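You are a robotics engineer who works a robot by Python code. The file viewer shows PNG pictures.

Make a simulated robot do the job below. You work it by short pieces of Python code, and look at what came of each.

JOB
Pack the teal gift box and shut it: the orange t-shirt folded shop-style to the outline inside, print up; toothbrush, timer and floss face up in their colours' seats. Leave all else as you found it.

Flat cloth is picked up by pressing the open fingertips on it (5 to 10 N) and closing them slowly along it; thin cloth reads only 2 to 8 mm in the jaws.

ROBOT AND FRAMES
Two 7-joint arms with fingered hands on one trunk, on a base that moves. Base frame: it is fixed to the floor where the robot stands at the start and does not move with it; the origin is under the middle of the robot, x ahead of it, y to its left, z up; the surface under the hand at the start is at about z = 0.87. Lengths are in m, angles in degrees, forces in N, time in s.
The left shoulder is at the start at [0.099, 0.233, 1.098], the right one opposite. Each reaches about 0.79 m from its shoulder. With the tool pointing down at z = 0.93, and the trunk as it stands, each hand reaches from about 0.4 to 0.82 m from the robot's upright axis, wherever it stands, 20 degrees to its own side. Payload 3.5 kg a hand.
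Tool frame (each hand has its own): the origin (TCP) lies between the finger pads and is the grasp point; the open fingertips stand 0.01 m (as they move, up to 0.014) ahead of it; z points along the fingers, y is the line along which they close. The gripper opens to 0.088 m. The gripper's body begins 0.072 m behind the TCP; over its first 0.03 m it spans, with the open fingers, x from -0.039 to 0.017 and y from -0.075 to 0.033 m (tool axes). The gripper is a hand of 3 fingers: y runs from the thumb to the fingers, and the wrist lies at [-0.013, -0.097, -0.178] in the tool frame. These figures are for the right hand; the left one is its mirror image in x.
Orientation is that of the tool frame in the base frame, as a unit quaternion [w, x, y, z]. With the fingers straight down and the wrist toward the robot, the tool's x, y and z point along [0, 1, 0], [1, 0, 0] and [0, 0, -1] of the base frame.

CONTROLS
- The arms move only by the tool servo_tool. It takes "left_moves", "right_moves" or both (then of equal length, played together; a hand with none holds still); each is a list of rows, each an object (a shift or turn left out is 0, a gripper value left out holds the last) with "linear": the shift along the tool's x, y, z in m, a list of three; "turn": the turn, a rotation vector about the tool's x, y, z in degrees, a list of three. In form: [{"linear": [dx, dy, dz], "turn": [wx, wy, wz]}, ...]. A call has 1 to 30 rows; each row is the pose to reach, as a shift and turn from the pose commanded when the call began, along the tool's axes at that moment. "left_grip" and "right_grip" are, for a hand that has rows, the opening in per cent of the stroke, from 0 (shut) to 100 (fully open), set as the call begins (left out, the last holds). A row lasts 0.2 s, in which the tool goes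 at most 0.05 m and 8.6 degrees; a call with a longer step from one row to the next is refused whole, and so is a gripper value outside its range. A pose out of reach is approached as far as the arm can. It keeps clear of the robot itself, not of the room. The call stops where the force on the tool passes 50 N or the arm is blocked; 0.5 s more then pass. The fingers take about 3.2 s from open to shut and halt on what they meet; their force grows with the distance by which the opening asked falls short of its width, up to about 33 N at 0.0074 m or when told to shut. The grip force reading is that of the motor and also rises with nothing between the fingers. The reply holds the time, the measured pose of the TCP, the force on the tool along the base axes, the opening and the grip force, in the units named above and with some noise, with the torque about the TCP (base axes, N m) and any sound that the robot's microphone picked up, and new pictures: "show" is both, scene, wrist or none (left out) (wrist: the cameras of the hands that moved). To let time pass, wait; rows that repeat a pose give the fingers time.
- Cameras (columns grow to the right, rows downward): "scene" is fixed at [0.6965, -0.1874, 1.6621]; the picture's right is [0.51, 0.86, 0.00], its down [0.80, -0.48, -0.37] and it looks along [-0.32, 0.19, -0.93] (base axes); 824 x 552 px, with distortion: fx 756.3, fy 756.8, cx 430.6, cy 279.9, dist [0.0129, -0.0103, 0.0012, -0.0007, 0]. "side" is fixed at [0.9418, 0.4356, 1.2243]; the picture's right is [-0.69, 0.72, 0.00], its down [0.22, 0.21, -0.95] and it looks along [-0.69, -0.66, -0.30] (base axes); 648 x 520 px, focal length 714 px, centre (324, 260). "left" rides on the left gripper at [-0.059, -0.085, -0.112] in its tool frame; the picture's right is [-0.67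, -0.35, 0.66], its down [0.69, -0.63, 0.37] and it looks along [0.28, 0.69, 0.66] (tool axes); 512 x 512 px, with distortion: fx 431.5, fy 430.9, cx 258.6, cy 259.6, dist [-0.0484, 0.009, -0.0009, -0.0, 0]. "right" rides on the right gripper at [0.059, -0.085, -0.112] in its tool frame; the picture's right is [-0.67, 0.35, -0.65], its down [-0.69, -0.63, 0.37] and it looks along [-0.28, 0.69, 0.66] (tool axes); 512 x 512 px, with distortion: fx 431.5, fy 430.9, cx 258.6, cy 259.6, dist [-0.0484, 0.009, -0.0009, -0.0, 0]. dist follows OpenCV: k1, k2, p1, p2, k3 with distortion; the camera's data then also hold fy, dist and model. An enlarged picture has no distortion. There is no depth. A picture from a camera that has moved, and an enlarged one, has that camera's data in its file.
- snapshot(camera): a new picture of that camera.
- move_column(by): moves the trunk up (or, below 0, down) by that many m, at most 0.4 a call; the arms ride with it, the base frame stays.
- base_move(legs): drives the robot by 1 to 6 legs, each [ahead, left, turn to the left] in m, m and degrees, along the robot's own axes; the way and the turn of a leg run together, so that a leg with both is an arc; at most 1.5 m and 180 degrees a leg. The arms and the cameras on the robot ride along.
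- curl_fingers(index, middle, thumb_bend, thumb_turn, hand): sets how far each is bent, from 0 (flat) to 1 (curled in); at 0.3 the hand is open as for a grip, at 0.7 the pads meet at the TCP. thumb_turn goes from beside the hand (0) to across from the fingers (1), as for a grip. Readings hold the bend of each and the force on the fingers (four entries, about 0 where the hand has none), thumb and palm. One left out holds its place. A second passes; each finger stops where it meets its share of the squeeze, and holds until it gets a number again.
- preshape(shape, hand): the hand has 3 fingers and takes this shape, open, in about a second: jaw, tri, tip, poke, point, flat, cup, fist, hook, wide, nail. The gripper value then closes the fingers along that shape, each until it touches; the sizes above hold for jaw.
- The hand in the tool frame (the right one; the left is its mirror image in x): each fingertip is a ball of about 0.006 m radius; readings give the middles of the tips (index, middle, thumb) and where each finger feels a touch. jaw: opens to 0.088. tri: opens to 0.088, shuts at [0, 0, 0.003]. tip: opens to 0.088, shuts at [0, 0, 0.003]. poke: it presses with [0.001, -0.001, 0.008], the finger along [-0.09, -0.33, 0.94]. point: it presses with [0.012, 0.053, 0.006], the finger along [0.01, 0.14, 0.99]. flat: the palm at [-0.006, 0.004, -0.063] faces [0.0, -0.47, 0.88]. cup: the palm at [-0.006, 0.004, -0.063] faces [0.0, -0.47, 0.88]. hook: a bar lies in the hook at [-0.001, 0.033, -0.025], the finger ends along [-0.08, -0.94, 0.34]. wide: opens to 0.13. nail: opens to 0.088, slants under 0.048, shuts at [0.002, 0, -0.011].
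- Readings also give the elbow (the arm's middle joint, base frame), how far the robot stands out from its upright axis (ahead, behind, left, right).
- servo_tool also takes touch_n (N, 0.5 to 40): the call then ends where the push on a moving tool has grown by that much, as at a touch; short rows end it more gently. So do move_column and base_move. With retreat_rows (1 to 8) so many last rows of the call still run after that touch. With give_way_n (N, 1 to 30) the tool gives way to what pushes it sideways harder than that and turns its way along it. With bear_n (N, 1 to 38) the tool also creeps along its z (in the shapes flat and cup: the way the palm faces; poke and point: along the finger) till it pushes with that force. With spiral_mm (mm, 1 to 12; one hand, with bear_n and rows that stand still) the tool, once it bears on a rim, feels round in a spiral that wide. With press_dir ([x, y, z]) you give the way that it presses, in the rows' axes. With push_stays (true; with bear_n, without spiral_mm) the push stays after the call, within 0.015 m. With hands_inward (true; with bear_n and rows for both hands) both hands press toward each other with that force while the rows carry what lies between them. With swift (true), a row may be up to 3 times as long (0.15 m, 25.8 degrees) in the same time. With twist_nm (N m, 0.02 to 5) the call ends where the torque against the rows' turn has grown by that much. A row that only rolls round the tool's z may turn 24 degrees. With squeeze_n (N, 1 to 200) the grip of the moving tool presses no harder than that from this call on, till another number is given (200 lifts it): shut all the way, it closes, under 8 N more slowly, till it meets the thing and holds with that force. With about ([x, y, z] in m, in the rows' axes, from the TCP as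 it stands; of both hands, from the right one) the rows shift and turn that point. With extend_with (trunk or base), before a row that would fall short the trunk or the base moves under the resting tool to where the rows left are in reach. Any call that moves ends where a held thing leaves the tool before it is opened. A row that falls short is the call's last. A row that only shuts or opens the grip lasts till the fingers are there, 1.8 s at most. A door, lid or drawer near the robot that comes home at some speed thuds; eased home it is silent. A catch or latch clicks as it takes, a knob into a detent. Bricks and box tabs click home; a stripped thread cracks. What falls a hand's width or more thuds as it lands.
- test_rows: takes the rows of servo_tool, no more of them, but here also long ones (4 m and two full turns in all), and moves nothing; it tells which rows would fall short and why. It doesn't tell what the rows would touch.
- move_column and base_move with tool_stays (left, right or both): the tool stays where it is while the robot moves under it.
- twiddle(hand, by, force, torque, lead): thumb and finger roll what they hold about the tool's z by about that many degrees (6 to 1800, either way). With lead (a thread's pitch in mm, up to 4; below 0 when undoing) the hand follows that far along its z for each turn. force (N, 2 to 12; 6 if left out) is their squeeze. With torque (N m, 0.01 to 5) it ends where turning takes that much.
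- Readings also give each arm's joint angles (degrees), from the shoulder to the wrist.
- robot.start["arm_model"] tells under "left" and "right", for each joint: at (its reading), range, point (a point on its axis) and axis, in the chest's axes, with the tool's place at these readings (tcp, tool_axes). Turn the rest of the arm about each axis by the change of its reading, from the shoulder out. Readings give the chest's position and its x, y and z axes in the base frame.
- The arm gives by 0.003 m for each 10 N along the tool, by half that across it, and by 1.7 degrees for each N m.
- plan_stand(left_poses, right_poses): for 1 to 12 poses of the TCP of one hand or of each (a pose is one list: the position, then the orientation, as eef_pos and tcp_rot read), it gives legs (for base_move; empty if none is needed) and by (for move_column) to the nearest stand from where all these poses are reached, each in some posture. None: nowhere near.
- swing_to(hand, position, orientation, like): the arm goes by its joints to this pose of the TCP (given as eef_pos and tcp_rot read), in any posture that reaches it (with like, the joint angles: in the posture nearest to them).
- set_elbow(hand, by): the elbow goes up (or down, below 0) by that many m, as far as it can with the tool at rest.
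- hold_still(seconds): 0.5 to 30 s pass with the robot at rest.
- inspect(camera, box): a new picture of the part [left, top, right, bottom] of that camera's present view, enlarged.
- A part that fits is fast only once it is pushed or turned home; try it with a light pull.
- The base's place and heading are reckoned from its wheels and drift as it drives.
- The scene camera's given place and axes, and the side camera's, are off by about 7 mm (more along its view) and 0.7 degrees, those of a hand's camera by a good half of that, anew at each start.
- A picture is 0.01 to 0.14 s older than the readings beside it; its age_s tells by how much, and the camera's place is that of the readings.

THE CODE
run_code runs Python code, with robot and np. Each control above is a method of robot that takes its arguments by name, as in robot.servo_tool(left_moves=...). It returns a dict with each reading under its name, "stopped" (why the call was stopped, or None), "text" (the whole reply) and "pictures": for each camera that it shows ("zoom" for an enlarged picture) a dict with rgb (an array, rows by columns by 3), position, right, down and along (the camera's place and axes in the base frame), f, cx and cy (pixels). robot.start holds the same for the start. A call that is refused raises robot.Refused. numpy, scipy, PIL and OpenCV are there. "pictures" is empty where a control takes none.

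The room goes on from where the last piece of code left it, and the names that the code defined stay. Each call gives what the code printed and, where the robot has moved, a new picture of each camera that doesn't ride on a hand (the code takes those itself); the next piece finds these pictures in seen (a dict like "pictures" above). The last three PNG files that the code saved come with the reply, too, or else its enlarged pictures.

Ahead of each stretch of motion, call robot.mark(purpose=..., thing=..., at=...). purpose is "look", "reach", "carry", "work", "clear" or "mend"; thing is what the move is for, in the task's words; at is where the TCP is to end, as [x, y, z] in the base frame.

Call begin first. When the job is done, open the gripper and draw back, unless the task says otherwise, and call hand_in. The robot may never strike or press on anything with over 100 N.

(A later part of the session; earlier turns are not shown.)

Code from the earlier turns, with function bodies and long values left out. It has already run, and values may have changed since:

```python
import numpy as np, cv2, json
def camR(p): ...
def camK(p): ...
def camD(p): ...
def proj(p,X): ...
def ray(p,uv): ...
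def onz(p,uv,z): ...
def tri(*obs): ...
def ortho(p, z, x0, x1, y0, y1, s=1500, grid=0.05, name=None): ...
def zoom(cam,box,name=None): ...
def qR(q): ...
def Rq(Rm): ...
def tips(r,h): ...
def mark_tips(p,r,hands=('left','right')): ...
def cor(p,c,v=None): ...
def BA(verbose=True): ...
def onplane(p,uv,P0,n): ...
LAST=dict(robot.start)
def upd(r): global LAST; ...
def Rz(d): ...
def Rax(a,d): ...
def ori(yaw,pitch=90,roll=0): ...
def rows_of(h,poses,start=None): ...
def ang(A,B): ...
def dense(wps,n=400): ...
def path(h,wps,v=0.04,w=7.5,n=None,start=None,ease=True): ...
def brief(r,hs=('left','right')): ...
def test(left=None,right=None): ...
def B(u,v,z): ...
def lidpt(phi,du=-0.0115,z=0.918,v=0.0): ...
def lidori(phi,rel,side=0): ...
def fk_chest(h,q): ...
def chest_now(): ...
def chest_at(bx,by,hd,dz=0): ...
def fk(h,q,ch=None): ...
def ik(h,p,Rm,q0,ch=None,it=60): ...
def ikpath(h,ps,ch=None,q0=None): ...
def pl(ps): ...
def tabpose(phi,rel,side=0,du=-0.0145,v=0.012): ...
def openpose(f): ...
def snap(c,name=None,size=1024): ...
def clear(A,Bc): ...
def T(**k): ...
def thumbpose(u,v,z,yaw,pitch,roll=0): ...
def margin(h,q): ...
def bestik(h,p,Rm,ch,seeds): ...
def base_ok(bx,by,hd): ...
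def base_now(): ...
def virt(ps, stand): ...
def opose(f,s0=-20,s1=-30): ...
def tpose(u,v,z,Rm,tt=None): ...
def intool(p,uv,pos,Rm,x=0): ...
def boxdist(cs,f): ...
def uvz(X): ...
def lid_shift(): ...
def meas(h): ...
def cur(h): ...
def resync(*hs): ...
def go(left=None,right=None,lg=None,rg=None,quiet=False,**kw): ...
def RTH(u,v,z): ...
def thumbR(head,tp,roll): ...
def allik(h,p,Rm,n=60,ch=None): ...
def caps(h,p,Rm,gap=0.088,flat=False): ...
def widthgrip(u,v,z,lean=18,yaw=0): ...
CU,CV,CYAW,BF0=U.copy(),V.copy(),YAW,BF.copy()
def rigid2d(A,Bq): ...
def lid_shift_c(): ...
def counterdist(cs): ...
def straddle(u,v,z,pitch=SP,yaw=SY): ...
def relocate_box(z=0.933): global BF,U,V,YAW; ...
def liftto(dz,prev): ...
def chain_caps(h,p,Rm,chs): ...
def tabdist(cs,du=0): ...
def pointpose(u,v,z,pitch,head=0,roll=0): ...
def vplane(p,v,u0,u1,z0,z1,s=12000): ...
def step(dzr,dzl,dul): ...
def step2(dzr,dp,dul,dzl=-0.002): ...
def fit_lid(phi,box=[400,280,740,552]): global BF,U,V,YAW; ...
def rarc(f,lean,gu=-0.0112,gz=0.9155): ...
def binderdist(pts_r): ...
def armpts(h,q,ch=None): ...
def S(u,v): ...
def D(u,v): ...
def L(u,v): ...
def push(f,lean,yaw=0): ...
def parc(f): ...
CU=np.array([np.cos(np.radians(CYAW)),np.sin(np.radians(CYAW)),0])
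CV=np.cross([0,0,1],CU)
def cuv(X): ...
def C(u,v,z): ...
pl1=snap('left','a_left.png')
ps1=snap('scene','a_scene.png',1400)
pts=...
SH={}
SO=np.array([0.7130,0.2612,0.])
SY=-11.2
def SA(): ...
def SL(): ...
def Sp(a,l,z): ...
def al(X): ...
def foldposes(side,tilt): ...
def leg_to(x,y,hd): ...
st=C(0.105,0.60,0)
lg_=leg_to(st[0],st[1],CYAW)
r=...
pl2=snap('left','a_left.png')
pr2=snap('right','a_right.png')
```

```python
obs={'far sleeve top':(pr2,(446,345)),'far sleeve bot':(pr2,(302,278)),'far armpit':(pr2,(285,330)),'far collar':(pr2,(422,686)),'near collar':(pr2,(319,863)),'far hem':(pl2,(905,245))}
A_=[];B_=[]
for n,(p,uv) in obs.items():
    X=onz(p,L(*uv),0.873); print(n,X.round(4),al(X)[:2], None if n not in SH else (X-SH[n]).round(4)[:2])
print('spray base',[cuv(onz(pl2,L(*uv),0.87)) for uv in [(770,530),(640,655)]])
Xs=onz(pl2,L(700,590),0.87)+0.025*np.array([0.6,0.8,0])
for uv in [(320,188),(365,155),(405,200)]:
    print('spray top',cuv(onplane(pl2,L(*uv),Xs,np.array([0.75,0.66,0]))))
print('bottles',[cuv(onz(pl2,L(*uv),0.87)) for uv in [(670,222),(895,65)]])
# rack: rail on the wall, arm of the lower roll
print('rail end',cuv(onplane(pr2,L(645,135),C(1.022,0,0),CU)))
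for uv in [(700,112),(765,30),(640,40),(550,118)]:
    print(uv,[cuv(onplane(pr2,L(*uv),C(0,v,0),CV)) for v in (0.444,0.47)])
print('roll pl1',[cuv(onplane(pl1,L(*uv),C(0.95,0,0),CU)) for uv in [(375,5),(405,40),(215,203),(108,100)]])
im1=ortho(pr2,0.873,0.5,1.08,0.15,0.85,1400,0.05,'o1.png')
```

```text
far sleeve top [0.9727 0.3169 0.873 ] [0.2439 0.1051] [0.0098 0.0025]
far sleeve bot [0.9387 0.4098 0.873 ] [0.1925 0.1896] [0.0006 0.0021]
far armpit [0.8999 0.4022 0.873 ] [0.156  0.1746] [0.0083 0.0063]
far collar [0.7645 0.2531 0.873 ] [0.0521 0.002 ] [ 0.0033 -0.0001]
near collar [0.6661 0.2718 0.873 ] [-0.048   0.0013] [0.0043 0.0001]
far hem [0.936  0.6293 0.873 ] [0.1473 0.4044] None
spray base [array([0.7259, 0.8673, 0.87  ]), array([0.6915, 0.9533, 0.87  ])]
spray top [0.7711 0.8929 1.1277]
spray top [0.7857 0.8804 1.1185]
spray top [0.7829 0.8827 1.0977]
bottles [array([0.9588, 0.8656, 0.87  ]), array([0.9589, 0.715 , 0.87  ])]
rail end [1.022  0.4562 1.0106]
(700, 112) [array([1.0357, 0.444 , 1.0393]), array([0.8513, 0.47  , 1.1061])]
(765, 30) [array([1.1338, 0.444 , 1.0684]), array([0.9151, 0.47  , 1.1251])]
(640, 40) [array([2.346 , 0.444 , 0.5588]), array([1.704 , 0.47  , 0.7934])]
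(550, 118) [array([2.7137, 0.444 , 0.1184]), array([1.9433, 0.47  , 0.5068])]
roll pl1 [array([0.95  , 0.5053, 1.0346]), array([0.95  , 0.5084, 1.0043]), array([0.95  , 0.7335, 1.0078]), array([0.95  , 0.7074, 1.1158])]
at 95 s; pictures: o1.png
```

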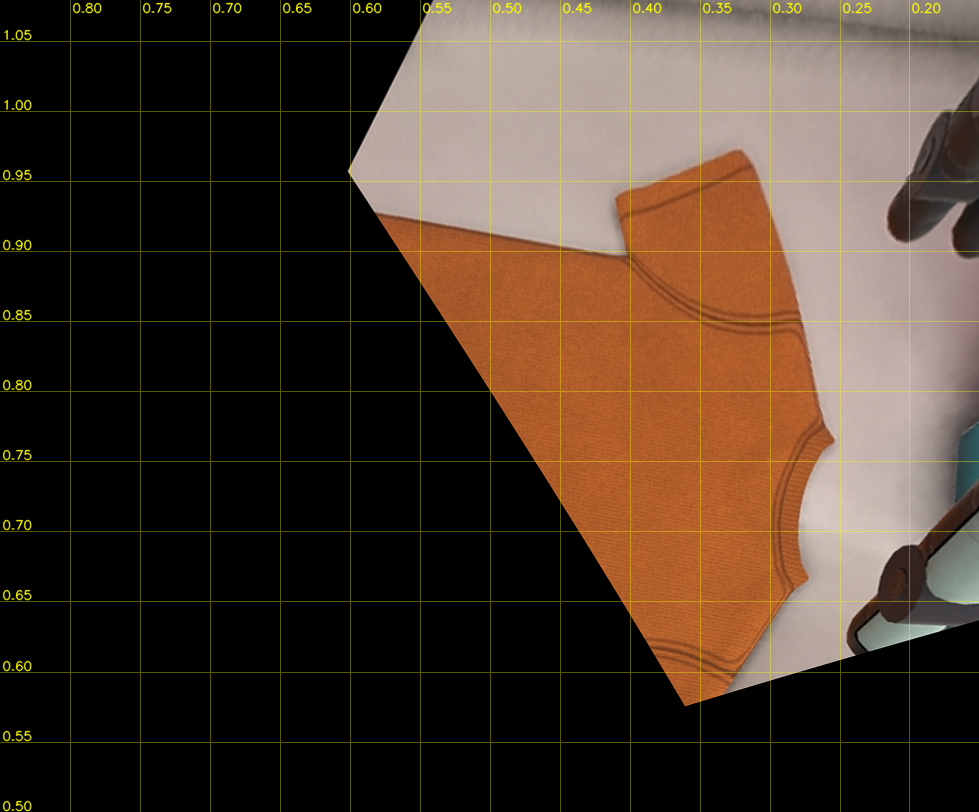

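```python
SO=np.array([0.7150,0.2620,0.]); SY=-10.8
for n in ('near sleeve top','near sleeve bot','near armpit','near hem'): print(n,al(SH[n]+[0.002,0,0]))
gR=(-0.183,0.130); gL=(-0.120,0.374)
hR=(Sp(*gR,0.905),ori(SY)); hL=(Sp(*gL,0.905),ori(SY))
wR=[(Sp(gR[0]+0.015,gR[1]-0.003,0.96),ori(SY)),hR]; wL=[(Sp(gL[0],gL[1]+0.02,0.96),ori(SY+4)),hL]
n=9
pR=path('right',wR,n=n); pL=path('left',wL,n=n)
print(cuv(hR[0]),cuv(hL[0]))
t_=T(left=pL,right=pR); print(t_)
print(ikpath('right',pR)[-1],ikpath('left',pL)[-1])
L_,R_=foldposes(-1,30); print(T(right=pR+R_),T(left=pL+L_))
```

```text
near sleeve top [-0.237   0.1039  0.873 ]
near sleeve bot [-0.1866  0.1866  0.873 ]
near armpit [-0.1515  0.1699  0.873 ]
near hem [-0.1509  0.3997  0.873 ]
[0.4943 0.4986 0.905 ] [0.5687 0.7394 0.905 ]
every row is in reach
(array([ 163.8963,   23.3248, -145.    ,  142.    , -142.6201,   39.9835,
        -27.7661]), np.float64(0.00219788249209635)) (array([  81.8558,   67.862 ,  -65.3585,  134.8906,   83.3141, -101.4044,
        116.3743]), np.float64(0.0002466210633420326))
every row is in reach every row is in reach
at 95 s; pictures: scene, side
```

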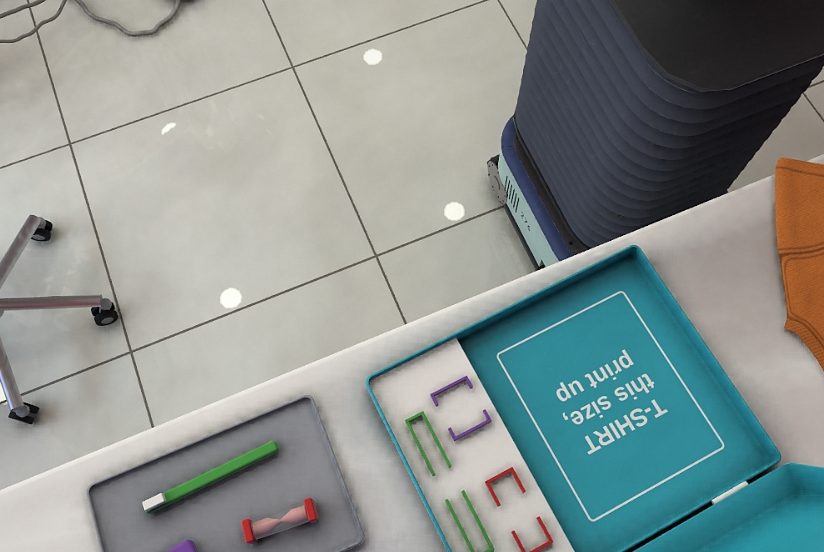

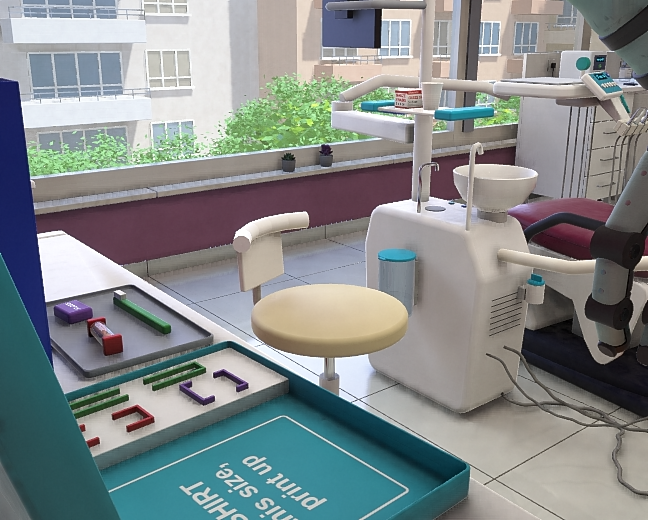

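```python
sols=allik('right',Sp(*gR,0.885),ori(SY),n=40)
for q in sorted(sols,key=lambda q:q[2]):
    if q[4]<0: print(q.round(),cuv(fk('right',q)[2][3]),round(margin('right',q),1))
q0=np.array(LAST['right_joint angles'])
W=(Sp(gR[0]+0.01,gR[1]-0.003,0.96),ori(SY))
for seed in ([85,70,-60,138,-90,100,-115],[100,70,-75,138,-90,90,-105]):
    qt,e=ik('right',*W,seed); print(qt.round(),e)
    for t in np.linspace(0,1,6):
        p,Rm,pts=fk('right',q0*(1-t)+np.array(qt)*t); print('  ',cuv(p),Rm[:,2].round(2),cuv(pts[3]))
    L_,R_=foldposes(-1,30); L2,R2=foldposes(1,30)
    ps_=path('right',R_+R2,start=W); qs=ikpath('right',ps_,q0=qt); print(max(e for q,e in qs),min(margin('right',q) for q,e in qs),qs[-1][0].round())
```

```text
[ 160.   21. -145.  142. -149.   44.  -23.] [0.3728 0.4417 1.3449] 2.0
[ 160.   21. -145.  142. -149.   44.  -23.] [0.3725 0.4421 1.345 ] 2.0
[ 160.   21. -145.  142. -149.   44.  -23.] [0.3728 0.4417 1.3449] 2.0
[ 160.   21. -145.  142. -149.   44.  -23.] [0.3728 0.4417 1.3449] 2.0
[ 159.   22. -144.  142. -148.   45.  -26.] [0.3774 0.434  1.3439] 2.0
[ 159.   23. -144.  142. -148.   46.  -26.] [0.3785 0.4321 1.3435] 2.0
[  96.   57.  -65.  142. -161.  127. -120.] 0.0007844853826805781
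   [0.5813 0.4516 1.1224] [-0.02  0.01 -1.  ] [0.3399 0.1973 1.3207]
   [0.5701 0.4571 1.0734] [-0.07 -0.1  -0.99] [0.3757 0.204  1.2971]
   [0.5565 0.4648 1.0331] [-0.08 -0.16 -0.98] [0.4076 0.208  1.265 ]
   [0.5406 0.4748 1.001 ] [-0.06 -0.17 -0.98] [0.4337 0.2094 1.2256]
   [0.523  0.4857 0.9767] [-0.03 -0.11 -0.99] [0.452  0.2085 1.1801]
   [0.5046 0.4954 0.9601] [-0. -0. -1.] [0.4612 0.2054 1.1302]
0.02273508603944636 2.0 [ 143.   22. -145.  119. -162.   72.  -43.]
[ 120.   61.  -90.  142. -142.  100.  -98.] 0.002001635297702246
   [0.5813 0.4516 1.1224] [-0.02  0.01 -1.  ] [0.3399 0.1973 1.3207]
   [0.5719 0.4576 1.0808] [-0.05 -0.04 -1.  ] [0.3624 0.2028 1.3079]
   [0.5595 0.4647 1.0435] [-0.05 -0.07 -1.  ] [0.384  0.2074 1.2918]
   [0.5442 0.4733 1.0107] [-0.05 -0.08 -1.  ] [0.4041 0.2111 1.2725]
   [0.5261 0.4837 0.9828] [-0.03 -0.06 -1.  ] [0.4223 0.214  1.2502]
   [0.5054 0.4959 0.9602] [-0.01 -0.   -1.  ] [0.4381 0.2161 1.2251]
0.02273508603944637 2.0 [ 143.   22. -145.  119. -162.   72.  -43.]
at 95 s; pictures: none, as the robot has not moved
```

```python
def hpose(a,l,z,dy=0,tilt=0):
    # tilt>0: fingers point toward the robot (about the shirt's long axis)
    return (Sp(a,l,z),Rax(SL(),tilt)@ori(SY+dy))
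print(hpose(0,0,0,0,30)[1][:,2])
for dy in (-15,-22,-29):
    W=hpose(gR[0]+0.005,gR[1]-0.002,0.95,dy)
    for seed in ([85,70,-60,132,-110,110,-115],[110,70,-85,132,-100,90,-105]):
        qt,e=ik('right',*W,seed)
        R_=[hpose(*gR,0.883,dy),hpose(-0.08,0.13,0.97,0,12),hpose(0.015,0.13,0.9,-dy,28)]
        qs=ikpath('right',path('right',R_,start=W),q0=qt)
        print(dy,qt.round(),round(e,4),cuv(fk('right',qt)[2][3]),'|',qs[2][0].round(),round(max(e for q,e in qs),4),round(min(margin('right',q) for q,e in qs),1),qs[-1][0].round())
    print('  rows:',ikpath('right',path('right',[W,R_[0]]))[-1][0].round())
```

```text
[-0.4911  0.0937 -0.866 ]
-15 [ 111.   53.  -81.  140. -153.  125.  -97.] 0.0 [0.4669 0.2394 1.1847] | [ 103.   52.  -86.  139. -159.  118.  -95.] 0.0001 2.0 [  96.   46.  -75.   75. -114.   91. -167.]
-15 [ 127.   54.  -97.  140. -139.  105.  -82.] 0.0 [0.4462 0.2566 1.2486] | [ 119.   51. -102.  139. -147.  100.  -79.] 0.0001 3.2 [ 107.   47.  -94.   75.  -96.   77. -164.]
  rows: [ 134.   41. -118.  140. -141.   87.  -58.]
-22 [ 113.   51.  -82.  138. -152.  129.  -92.] 0.0 [0.4708 0.2524 1.19  ] | [ 105.   50.  -87.  137. -158.  121.  -91.] 0.0037 2.0 [ 108.   48.  -96.   76.  -90.   72. -170.]
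-22 [ 128.   51.  -98.  138. -137.  108.  -77.] 0.0 [0.4495 0.2699 1.252 ] | [ 121.   49. -103.  137. -144.  102.  -75.] 0.0037 2.0 [ 108.   48.  -96.   76.  -90.   72. -170.]
  rows: [ 134.   39. -117.  138. -137.   89.  -54.]
-29 [ 114.   49.  -83.  136. -150.  132.  -88.] 0.0 [0.4739 0.2643 1.1939] | [ 106.   47.  -88.  136. -157.  125.  -86.] 0.0207 2.0 [ 110.   51. -101.   80.  -84.   64. -170.]
-29 [ 129.   49.  -98.  136. -134.  111.  -73.] 0.0002 [0.4523 0.2817 1.2541] | [ 121.   46. -103.  136. -143.  105.  -70.] 0.0207 2.0 [ 110.   51. -101.   80.  -84.   64. -170.]
  rows: [ 134.   37. -116.  136. -132.   91.  -51.]
at 95 s; pictures: none, as the robot has not moved
```

```python
gR=(-0.186,0.130); gL=(-0.120,0.374)
hR=hpose(*gR,0.905,-20); hL=hpose(*gL,0.905,0)
wR=[hpose(gR[0]+0.012,gR[1]-0.003,0.96,-17),hR]; wL=[hpose(gL[0],gL[1]+0.02,0.96,4),hL]
pR=path('right',wR,n=9); pL=path('left',wL,n=9)
t_=T(left=pL,right=pR); print(t_); assert t_.startswith('every')
robot.mark(purpose='reach',thing='orange t-shirt (near sleeve and near hem corner)',at=list(map(float,hR[0])))
r=go(left=pL,right=pR,lg=45,rg=50)
print(LAST['left_fingertips'],LAST['right_fingertips'])
pl3=snap('left','a_left.png'); pr3=snap('right','a_right.png')
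print([al(t) for t in tips(LAST,'left')],[al(t) for t in tips(LAST,'right')],[cuv(t) for t in tips(LAST,'right')])
```

```text
every row is in reach
t 98.2 stopped: None
  left [0.6671 0.6523 0.9045] F [0.5, 1.4, 1.4] gap 0.0394 grip 0.1 ff [0.0, 0.1, 0.0, 0.1, 0.1, 0.0] q [83.2, 68.5, -66.6, 135.7, 83.4, -100.9, 117.0]
  right [0.5577 0.4241 0.9043] F [-0.9, 0.7, 0.9] gap 0.0442 grip 0.0 ff [0.1, 0.1, 0.1, 0.0, 0.0, 0.0] q [136.6, 42.4, -114.7, 140.1, -134.5, 89.7, -58.6]
  > left joints allow a turn about the tool's z of: [150.0, -40.0]
  > right joints allow a turn about the tool's z of: [260.0, -10.0]
[[-0.0055, 0.0262, 0.004], [0.0087, 0.0258, 0.0033], [0.0, -0.0265, 0.0021]] [[0.0052, 0.0267, 0.004], [-0.009, 0.0282, 0.0031], [0.0005, -0.0287, 0.0019]]
[array([-0.094 ,  0.3688,  0.9005]), array([-0.0944,  0.383 ,  0.9012]), array([-0.1467,  0.3745,  0.9024])] [array([-0.158 ,  0.1256,  0.9003]), array([-0.1614,  0.1118,  0.9012]), array([-0.2117,  0.1399,  0.9024])] [array([0.519 , 0.4931, 0.9003]), array([0.515 , 0.4794, 0.9012]), array([0.466 , 0.5099, 0.9024])]
at 98 s; pictures: scene, side, a_left.png, a_right.png
```

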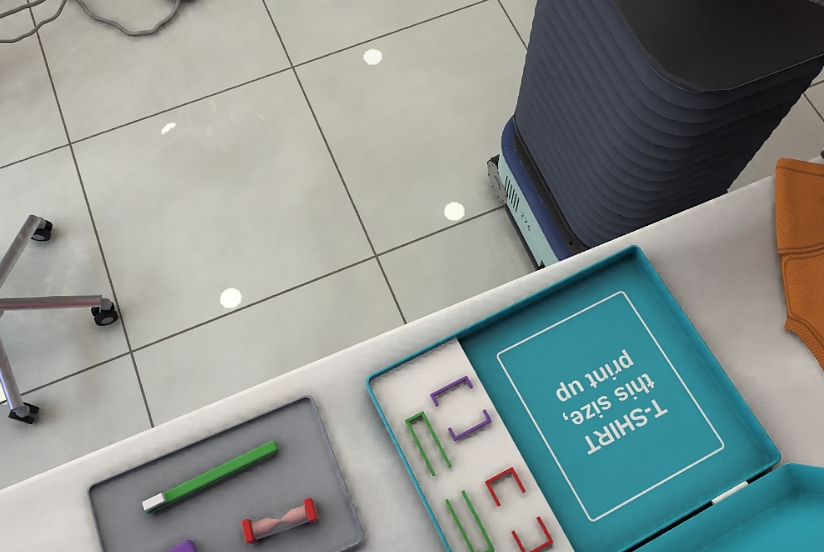

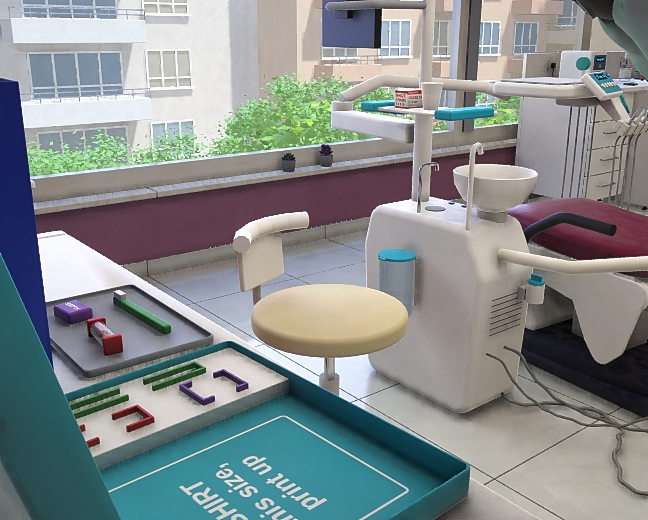

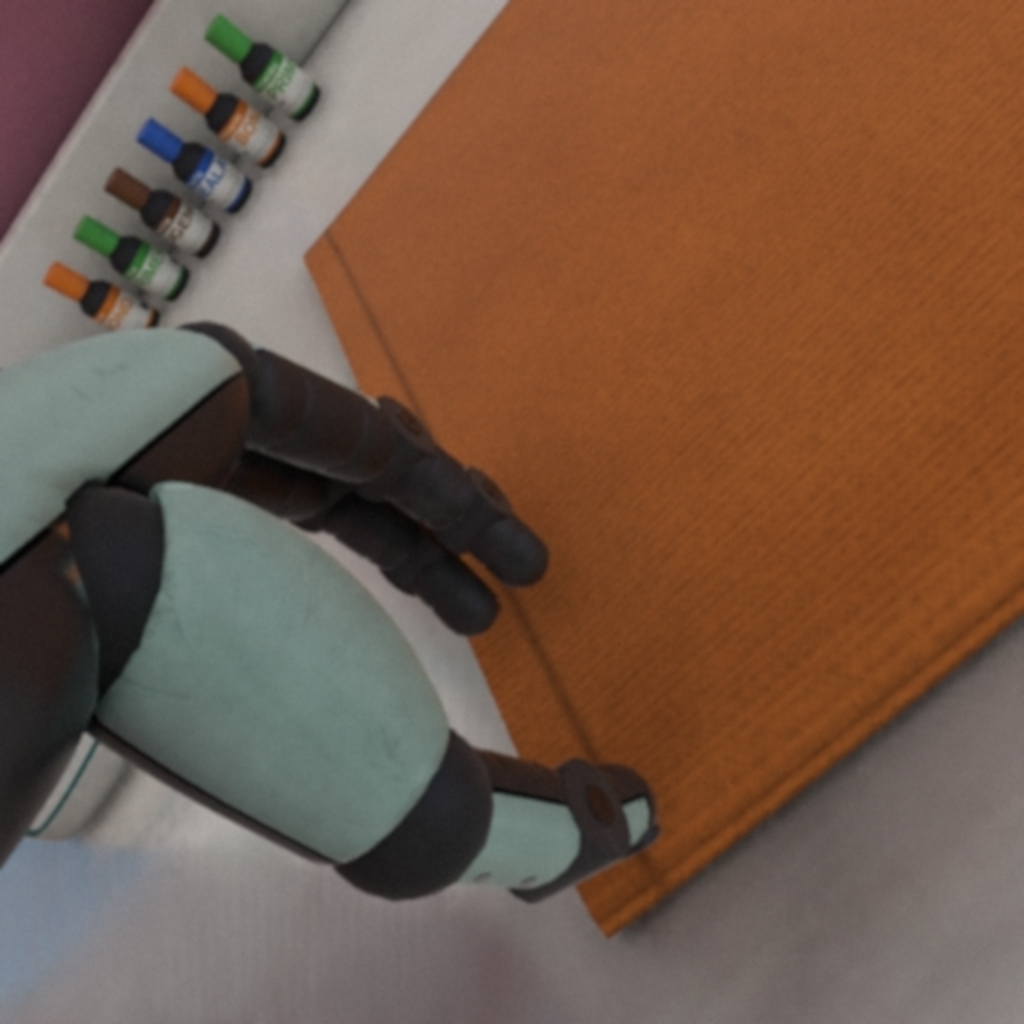

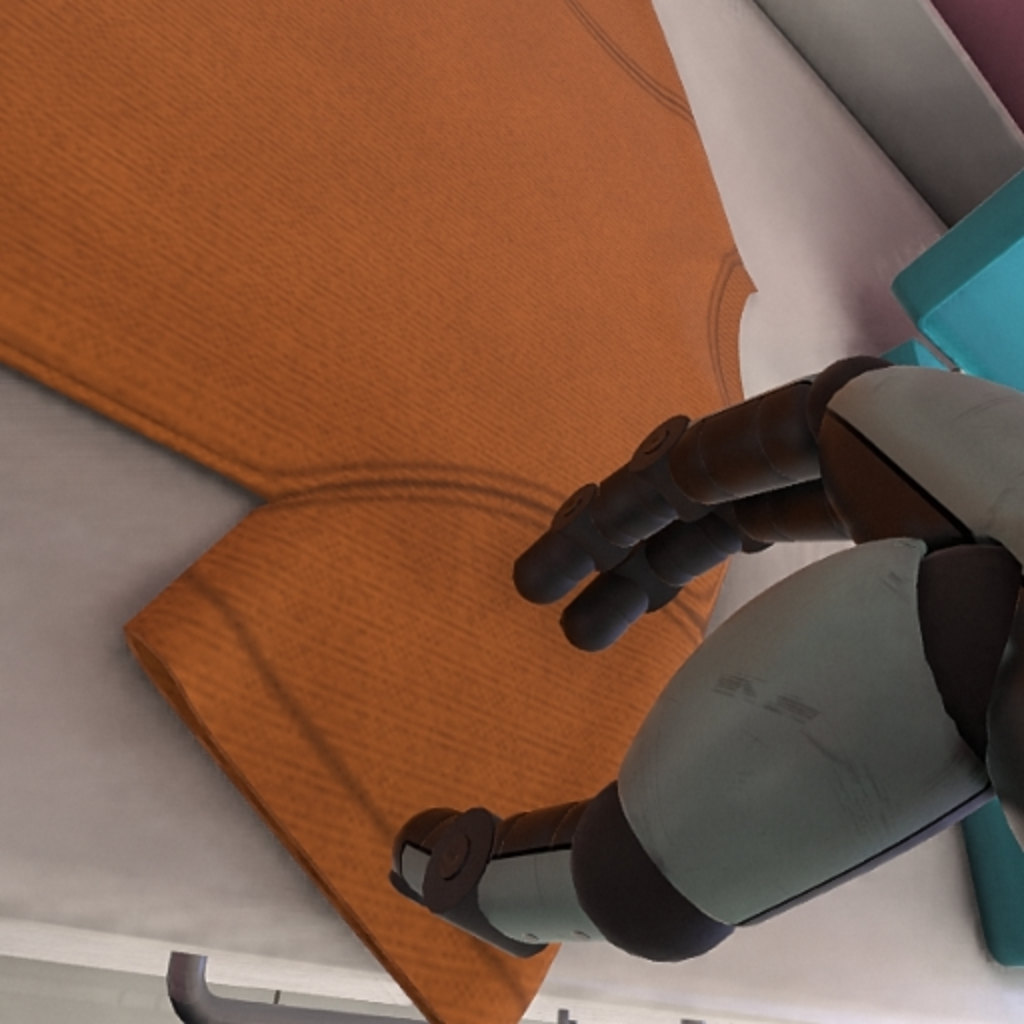

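```python
for n,o in {'near hem':[(pl3,L(609,936)),(pl1,L(266,734))],'far hem':[(pl3,L(304,258)),(pl2,L(905,245))],'sleeve bot':[(pr3,L(123,630)),(pl1,L(476,756))],'far collar':[(pr3,L(757,292)),(pr2,L(422,686)),(pl1,L(738,299))],'armpit':[(pr3,L(265,503)),(pl1,L(500,692))]}.items():
    X,res=tri(*o); print(n,al(X),res,al(onz(*o[0],0.876)))
print([al(onz(pl3,L(*uv),0.875)) for uv in [(609,936),(800,785),(1020,612)]])
print([al(onz(pr3,L(*uv),0.875)) for uv in [(123,630),(428,1020),(555,950)]], [cuv(onz(pr3,L(*uv),0.87)) for uv in [(0,918),(340,965),(560,995)]])
```

```text
near hem [-0.151   0.4034  0.8707] [0.001 0.001] [-0.152   0.4005  0.876 ]
far hem [0.1459 0.4027 0.8753] [0.0008 0.0008] [0.1435 0.4029 0.876 ]
sleeve bot [-0.1875  0.1878  0.8717] [0.0007 0.0007] [-0.1885  0.1887  0.876 ]
far collar [0.0498 0.0011 0.8731] [0.002  0.0006 0.0022] [0.0475 0.0047 0.876 ]
armpit [-0.1523  0.1717  0.8708] [0.0004 0.0004] [-0.1552  0.1734  0.876 ]
[array([-0.1516,  0.4011,  0.875 ]), array([-0.1513,  0.3562,  0.875 ]), array([-0.1517,  0.3128,  0.875 ])]
[array([-0.1881,  0.1885,  0.875 ]), array([-0.2339,  0.1176,  0.875 ]), array([-0.2178,  0.0892,  0.875 ])] [array([0.4488, 0.5594, 0.87  ]), array([0.4498, 0.5048, 0.87  ]), array([0.4501, 0.4527, 0.87  ])]
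at 98 s; pictures: none, as the robot has not moved
```

```python
def press_rows(h,a,l,dy,z,n=7,tilt=-1.5):
    P=hpose(a,l,z,dy,tilt); return path(h,[P],n=2,ease=False)+[P]*(n-2)
robot.mark(purpose='work',thing='orange t-shirt: pinch the near side',at=list(map(float,Sp(*gR,0.883))))
r=go(left=press_rows('left',gL[0]+0.0005,gL[1],0,0.892),right=press_rows('right',*gR,-20,0.892),bear_n=8)
print(LAST['left_fingertips'],LAST['right_fingertips'])
pl4=snap('left','a_left.png'); pr4=snap('right','a_right.png')
```

```text
t 100.1 stopped: None
  left [0.6681 0.6518 0.8825] F [0.2, 1.6, 1.0] gap 0.0394 grip 0.1 ff [0.0, 0.0, 0.0, 0.1, 0.0, 0.1] q [79.6, 67.3, -68.0, 135.9, 76.8, -100.0, 117.9]
  right [0.5575 0.4235 0.8866] F [-0.5, 0.3, 0.9] gap 0.0442 grip 0.0 ff [0.0, 0.1, 0.0, 0.0, 0.1, 0.0] q [134.5, 39.5, -116.5, 140.4, -139.4, 91.0, -54.0]
  > left joints allow a turn about the tool's z of: [160.0, -30.0]
  > right joints allow a turn about the tool's z of: [260.0, -10.0]
  (resync left 0.0095 0.2 )
  (resync right 0.0056 0.4 )
[[-0.0055, 0.0262, 0.004], [0.0087, 0.0258, 0.0033], [0.0, -0.0265, 0.0021]] [[0.0052, 0.0267, 0.004], [-0.009, 0.0282, 0.0031], [0.0005, -0.0287, 0.0019]]
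at 100 s; pictures: scene, side, a_left.png, a_right.png
```

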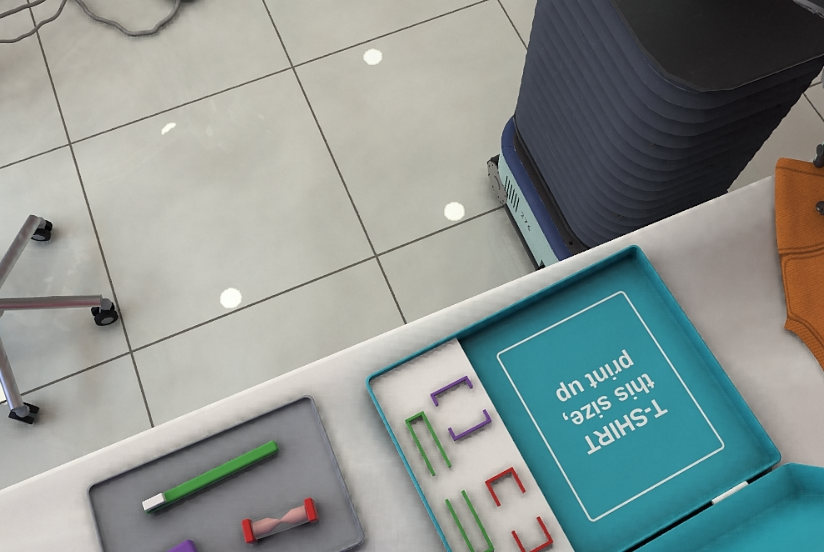

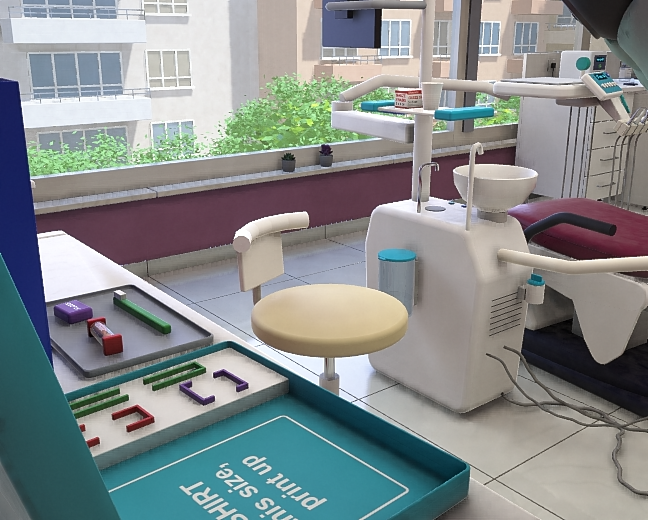

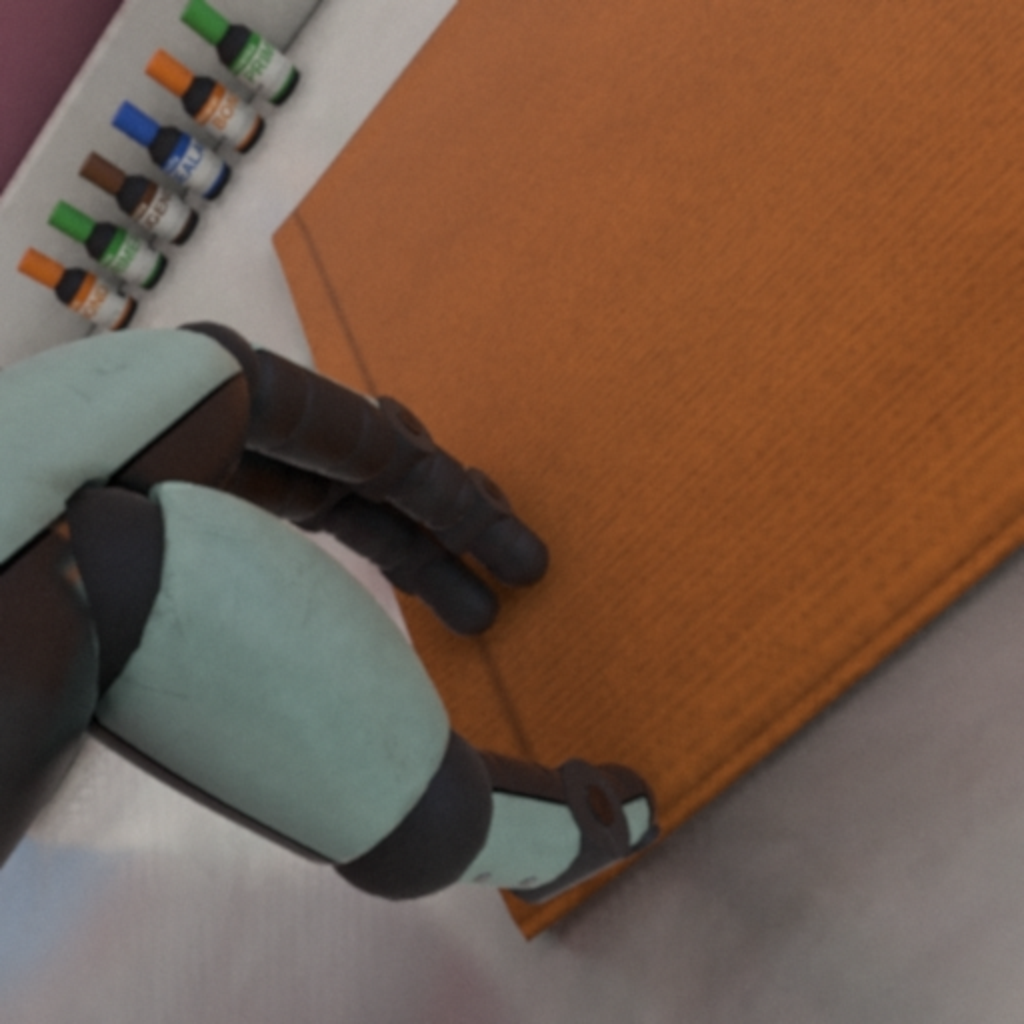

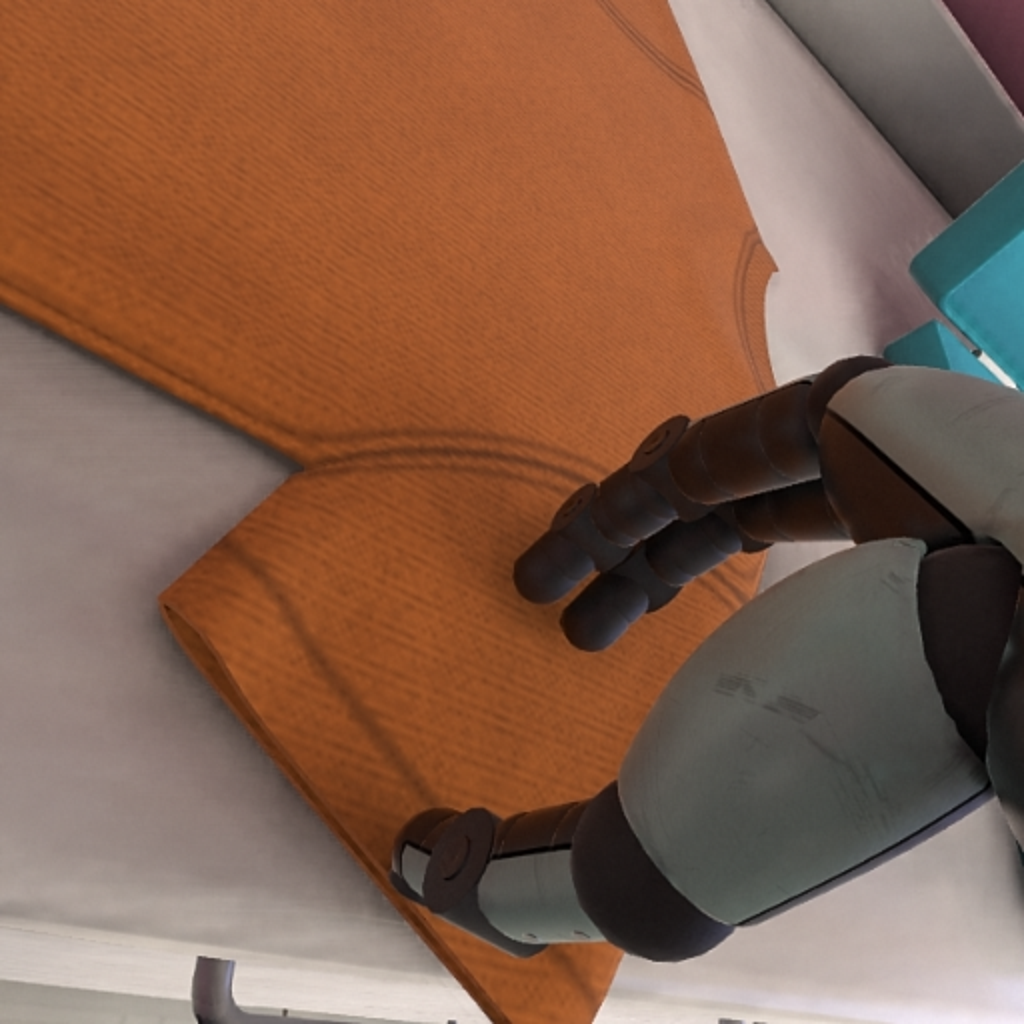

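```python
def still(h,n): return [cur(h)]*n
print(r['text'][-400:])
r=go(left=still('left',7),right=still('right',7),bear_n=8)
print(LAST['left_fingertips'],LAST['right_fingertips']); print(r['text'][-600:])
```

```text
.264, 1.269]
left joints allow a turn about the tool's z of: [160.0, -30.0]
right joints allow a turn about the tool's z of: [260.0, -10.0]
trunk travel left (down, up): [-0.168, 0.287]
robot x, y, heading: [0.1911, 0.5701, -8.5]
stands out: [0.52, 0.25, 0.51, 0.34]
chest position: [0.2263, 0.5664, 1.0874]
chest axes: [[0.9657, -0.141, -0.2181], [0.1443, 0.9895, -0.0006], [0.216, -0.0309, 0.9759]]
t 101.7 stopped: None
  left [0.6679 0.6517 0.8808] F [0.1, 1.6, 8.6] gap 0.04 grip 0.0 ff [0.0, 0.0, 0.1, 0.0, 0.0, 0.0] q [79.3, 67.1, -68.1, 135.5, 76.4, -99.8, 117.6]
  right [0.5572 0.4241 0.8817] F [-0.4, -0.5, 9.0] gap 0.0444 grip 0.0 ff [0.1, 0.1, 0.0, 0.1, 0.1, 0.1] q [133.6, 39.1, -116.9, 139.9, -140.1, 90.7, -53.6]
  > left joints allow a turn about the tool's z of: [160.0, -30.0]
  > right joints allow a turn about the tool's z of: [260.0, -20.0]
  (resync left 0.0017 0.0 )
  (resync right 0.0049 0.2 )
[[-0.0043, 0.0247, 0.0031], [0.0087, 0.0258, 0.0033], [0.0, -0.0265, 0.0021]] [[0.0052, 0.0267, 0.004], [-0.009, 0.0282, 0.0031], [0.0008, -0.0291, 0.0025]]
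 0.1, 0.1]
right_fingertips: [[0.0052, 0.0267, 0.004], [-0.009, 0.0282, 0.0031], [0.0008, -0.0291, 0.0025]]
right_joint angles: [133.6, 39.1, -116.9, 139.9, -140.1, 90.7, -53.6]
right_elbow: [0.499, 0.264, 1.264]
left joints allow a turn about the tool's z of: [160.0, -30.0]
right joints allow a turn about the tool's z of: [260.0, -20.0]
trunk travel left (down, up): [-0.168, 0.287]
robot x, y, heading: [0.1911, 0.5701, -8.5]
stands out: [0.52, 0.25, 0.51, 0.34]
chest position: [0.2246, 0.5666, 1.0875]
chest axes: [[0.966, -0.141, -0.2165], [0.1443, 0.9895, -0.0006], [0.2143, -0.0307, 0.9763]]
at 102 s; pictures: scene, side
```

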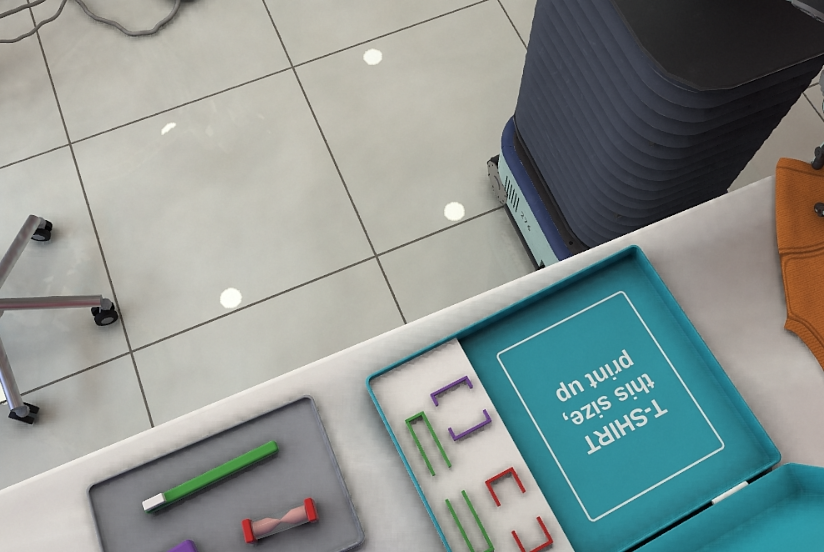

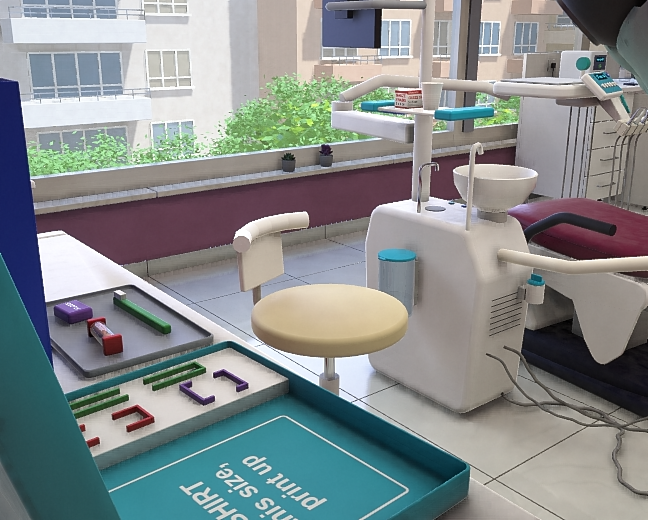

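```python
r=go(left=still('left',9),right=still('right',9),lg=0,rg=0,bear_n=8,squeeze_n=15)
print(LAST['left_fingertips'],LAST['right_fingertips'])
pl4=snap('left','a_left.png'); pr4=snap('right','a_right.png')
```

```text
t 106.2 stopped: None
  left [0.6677 0.6521 0.8816] F [0.0, 1.5, 5.7] gap 0.0 grip 14.2 ff [0.1, 0.0, 0.0, 0.0, 0.1, 0.1] q [79.3, 67.2, -68.0, 135.8, 76.2, -99.9, 117.8]
  right [0.5572 0.4244 0.882 ] F [-1.7, 0.5, 9.7] gap 0.0 grip 15.2 ff [0.0, 0.0, 0.0, 0.0, 0.0, 0.0] q [133.7, 38.9, -116.9, 140.0, -140.2, 90.9, -53.4]
  > left joints allow a turn about the tool's z of: [160.0, -30.0]
  > right joints allow a turn about the tool's z of: [260.0, -20.0]
  (resync left 0.0009 0.3 )
  (resync right 0.0004 0.2 )
[[-0.0045, 0.0026, 0.0026], [0.0066, 0.0017, 0.004], [-0.0003, -0.0105, 0.004]] [[0.0052, 0.0011, 0.0029], [-0.0111, -0.001, 0.0034], [0.0, -0.0109, 0.003]]
at 106 s; pictures: scene, side, a_left.png, a_right.png
```

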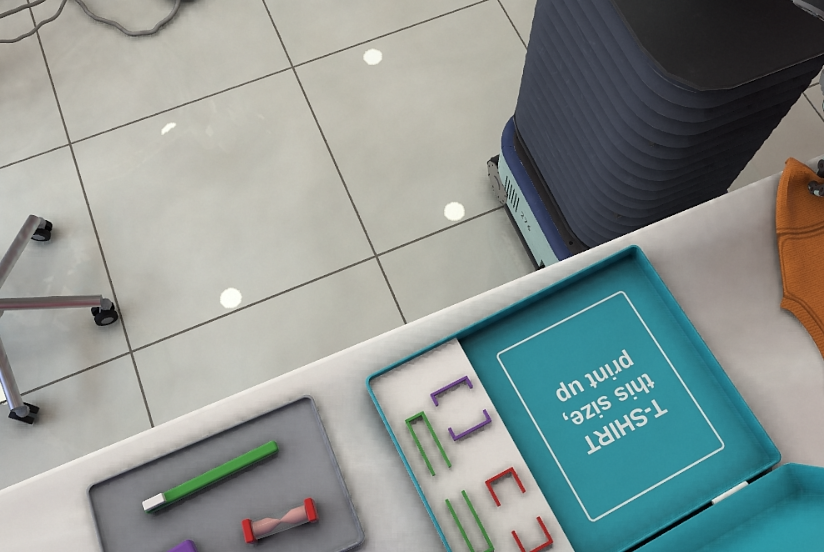

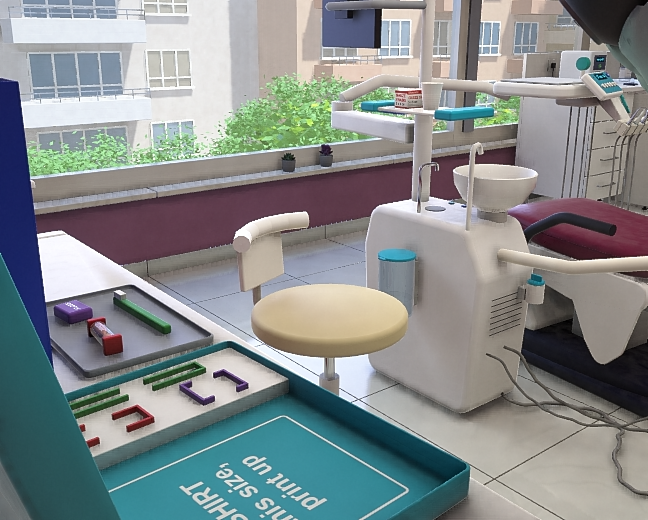

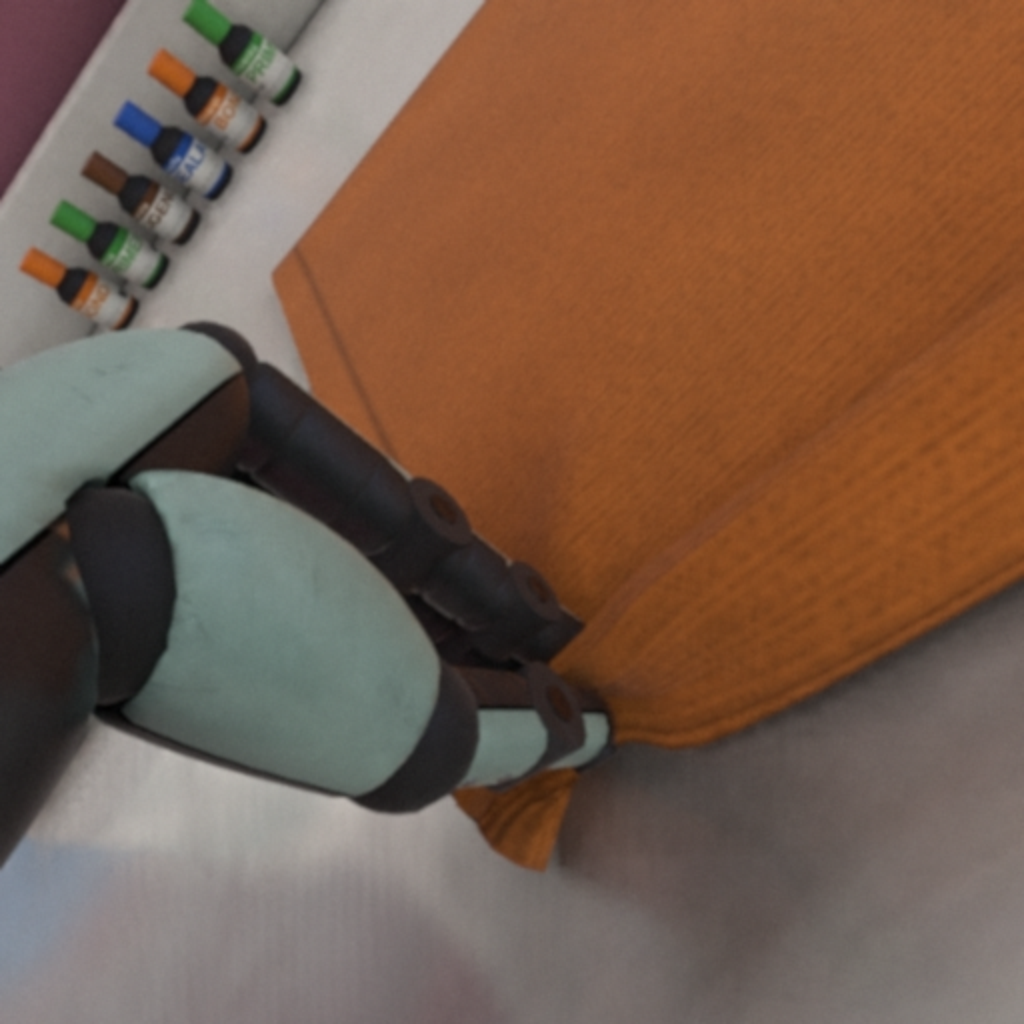

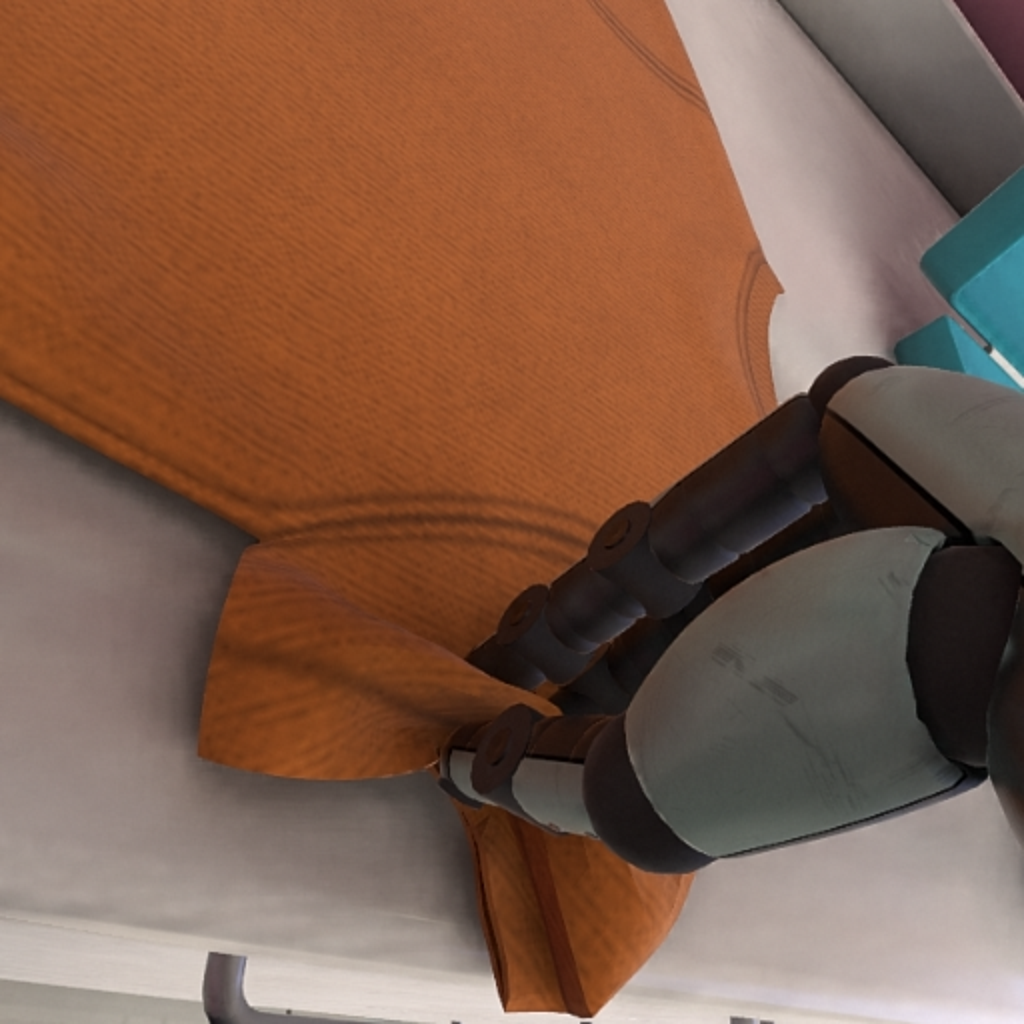

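```python
print('far hem',al(onz(pl4,L(273,275),0.874)),'far side',al(onz(pl4,L(485,2),0.874)))
print('far collar',al(onz(pr4,L(785,293),0.873)),'armpit',al(onz(pr4,L(255,541),0.872)))
sc=snap('scene'); print('near collar',al(onz(sc,(780,305),0.873)))
print([al(t) for t in tips(LAST,'left')],[al(t) for t in tips(LAST,'right')])
print(al(meas('left')[0]),al(meas('right')[0]))
```

```text
far hem [0.1221 0.4102 0.874 ] far side [0.124  0.2841 0.874 ]
far collar [0.032  0.0064 0.873 ] armpit [-0.1735  0.179   0.872 ]
near collar [-0.0758  0.0084  0.873 ]
[array([-0.1169,  0.3698,  0.8791]), array([-0.1177,  0.3809,  0.8776]), array([-0.1299,  0.374 ,  0.8773])] [array([-0.1825,  0.1345,  0.8792]), array([-0.1901,  0.1199,  0.8785]), array([-0.1956,  0.1337,  0.8788])]
[-0.1196  0.3743  0.8816] [-0.1854  0.13    0.882 ]
at 106 s; pictures: none, as the robot has not moved
```

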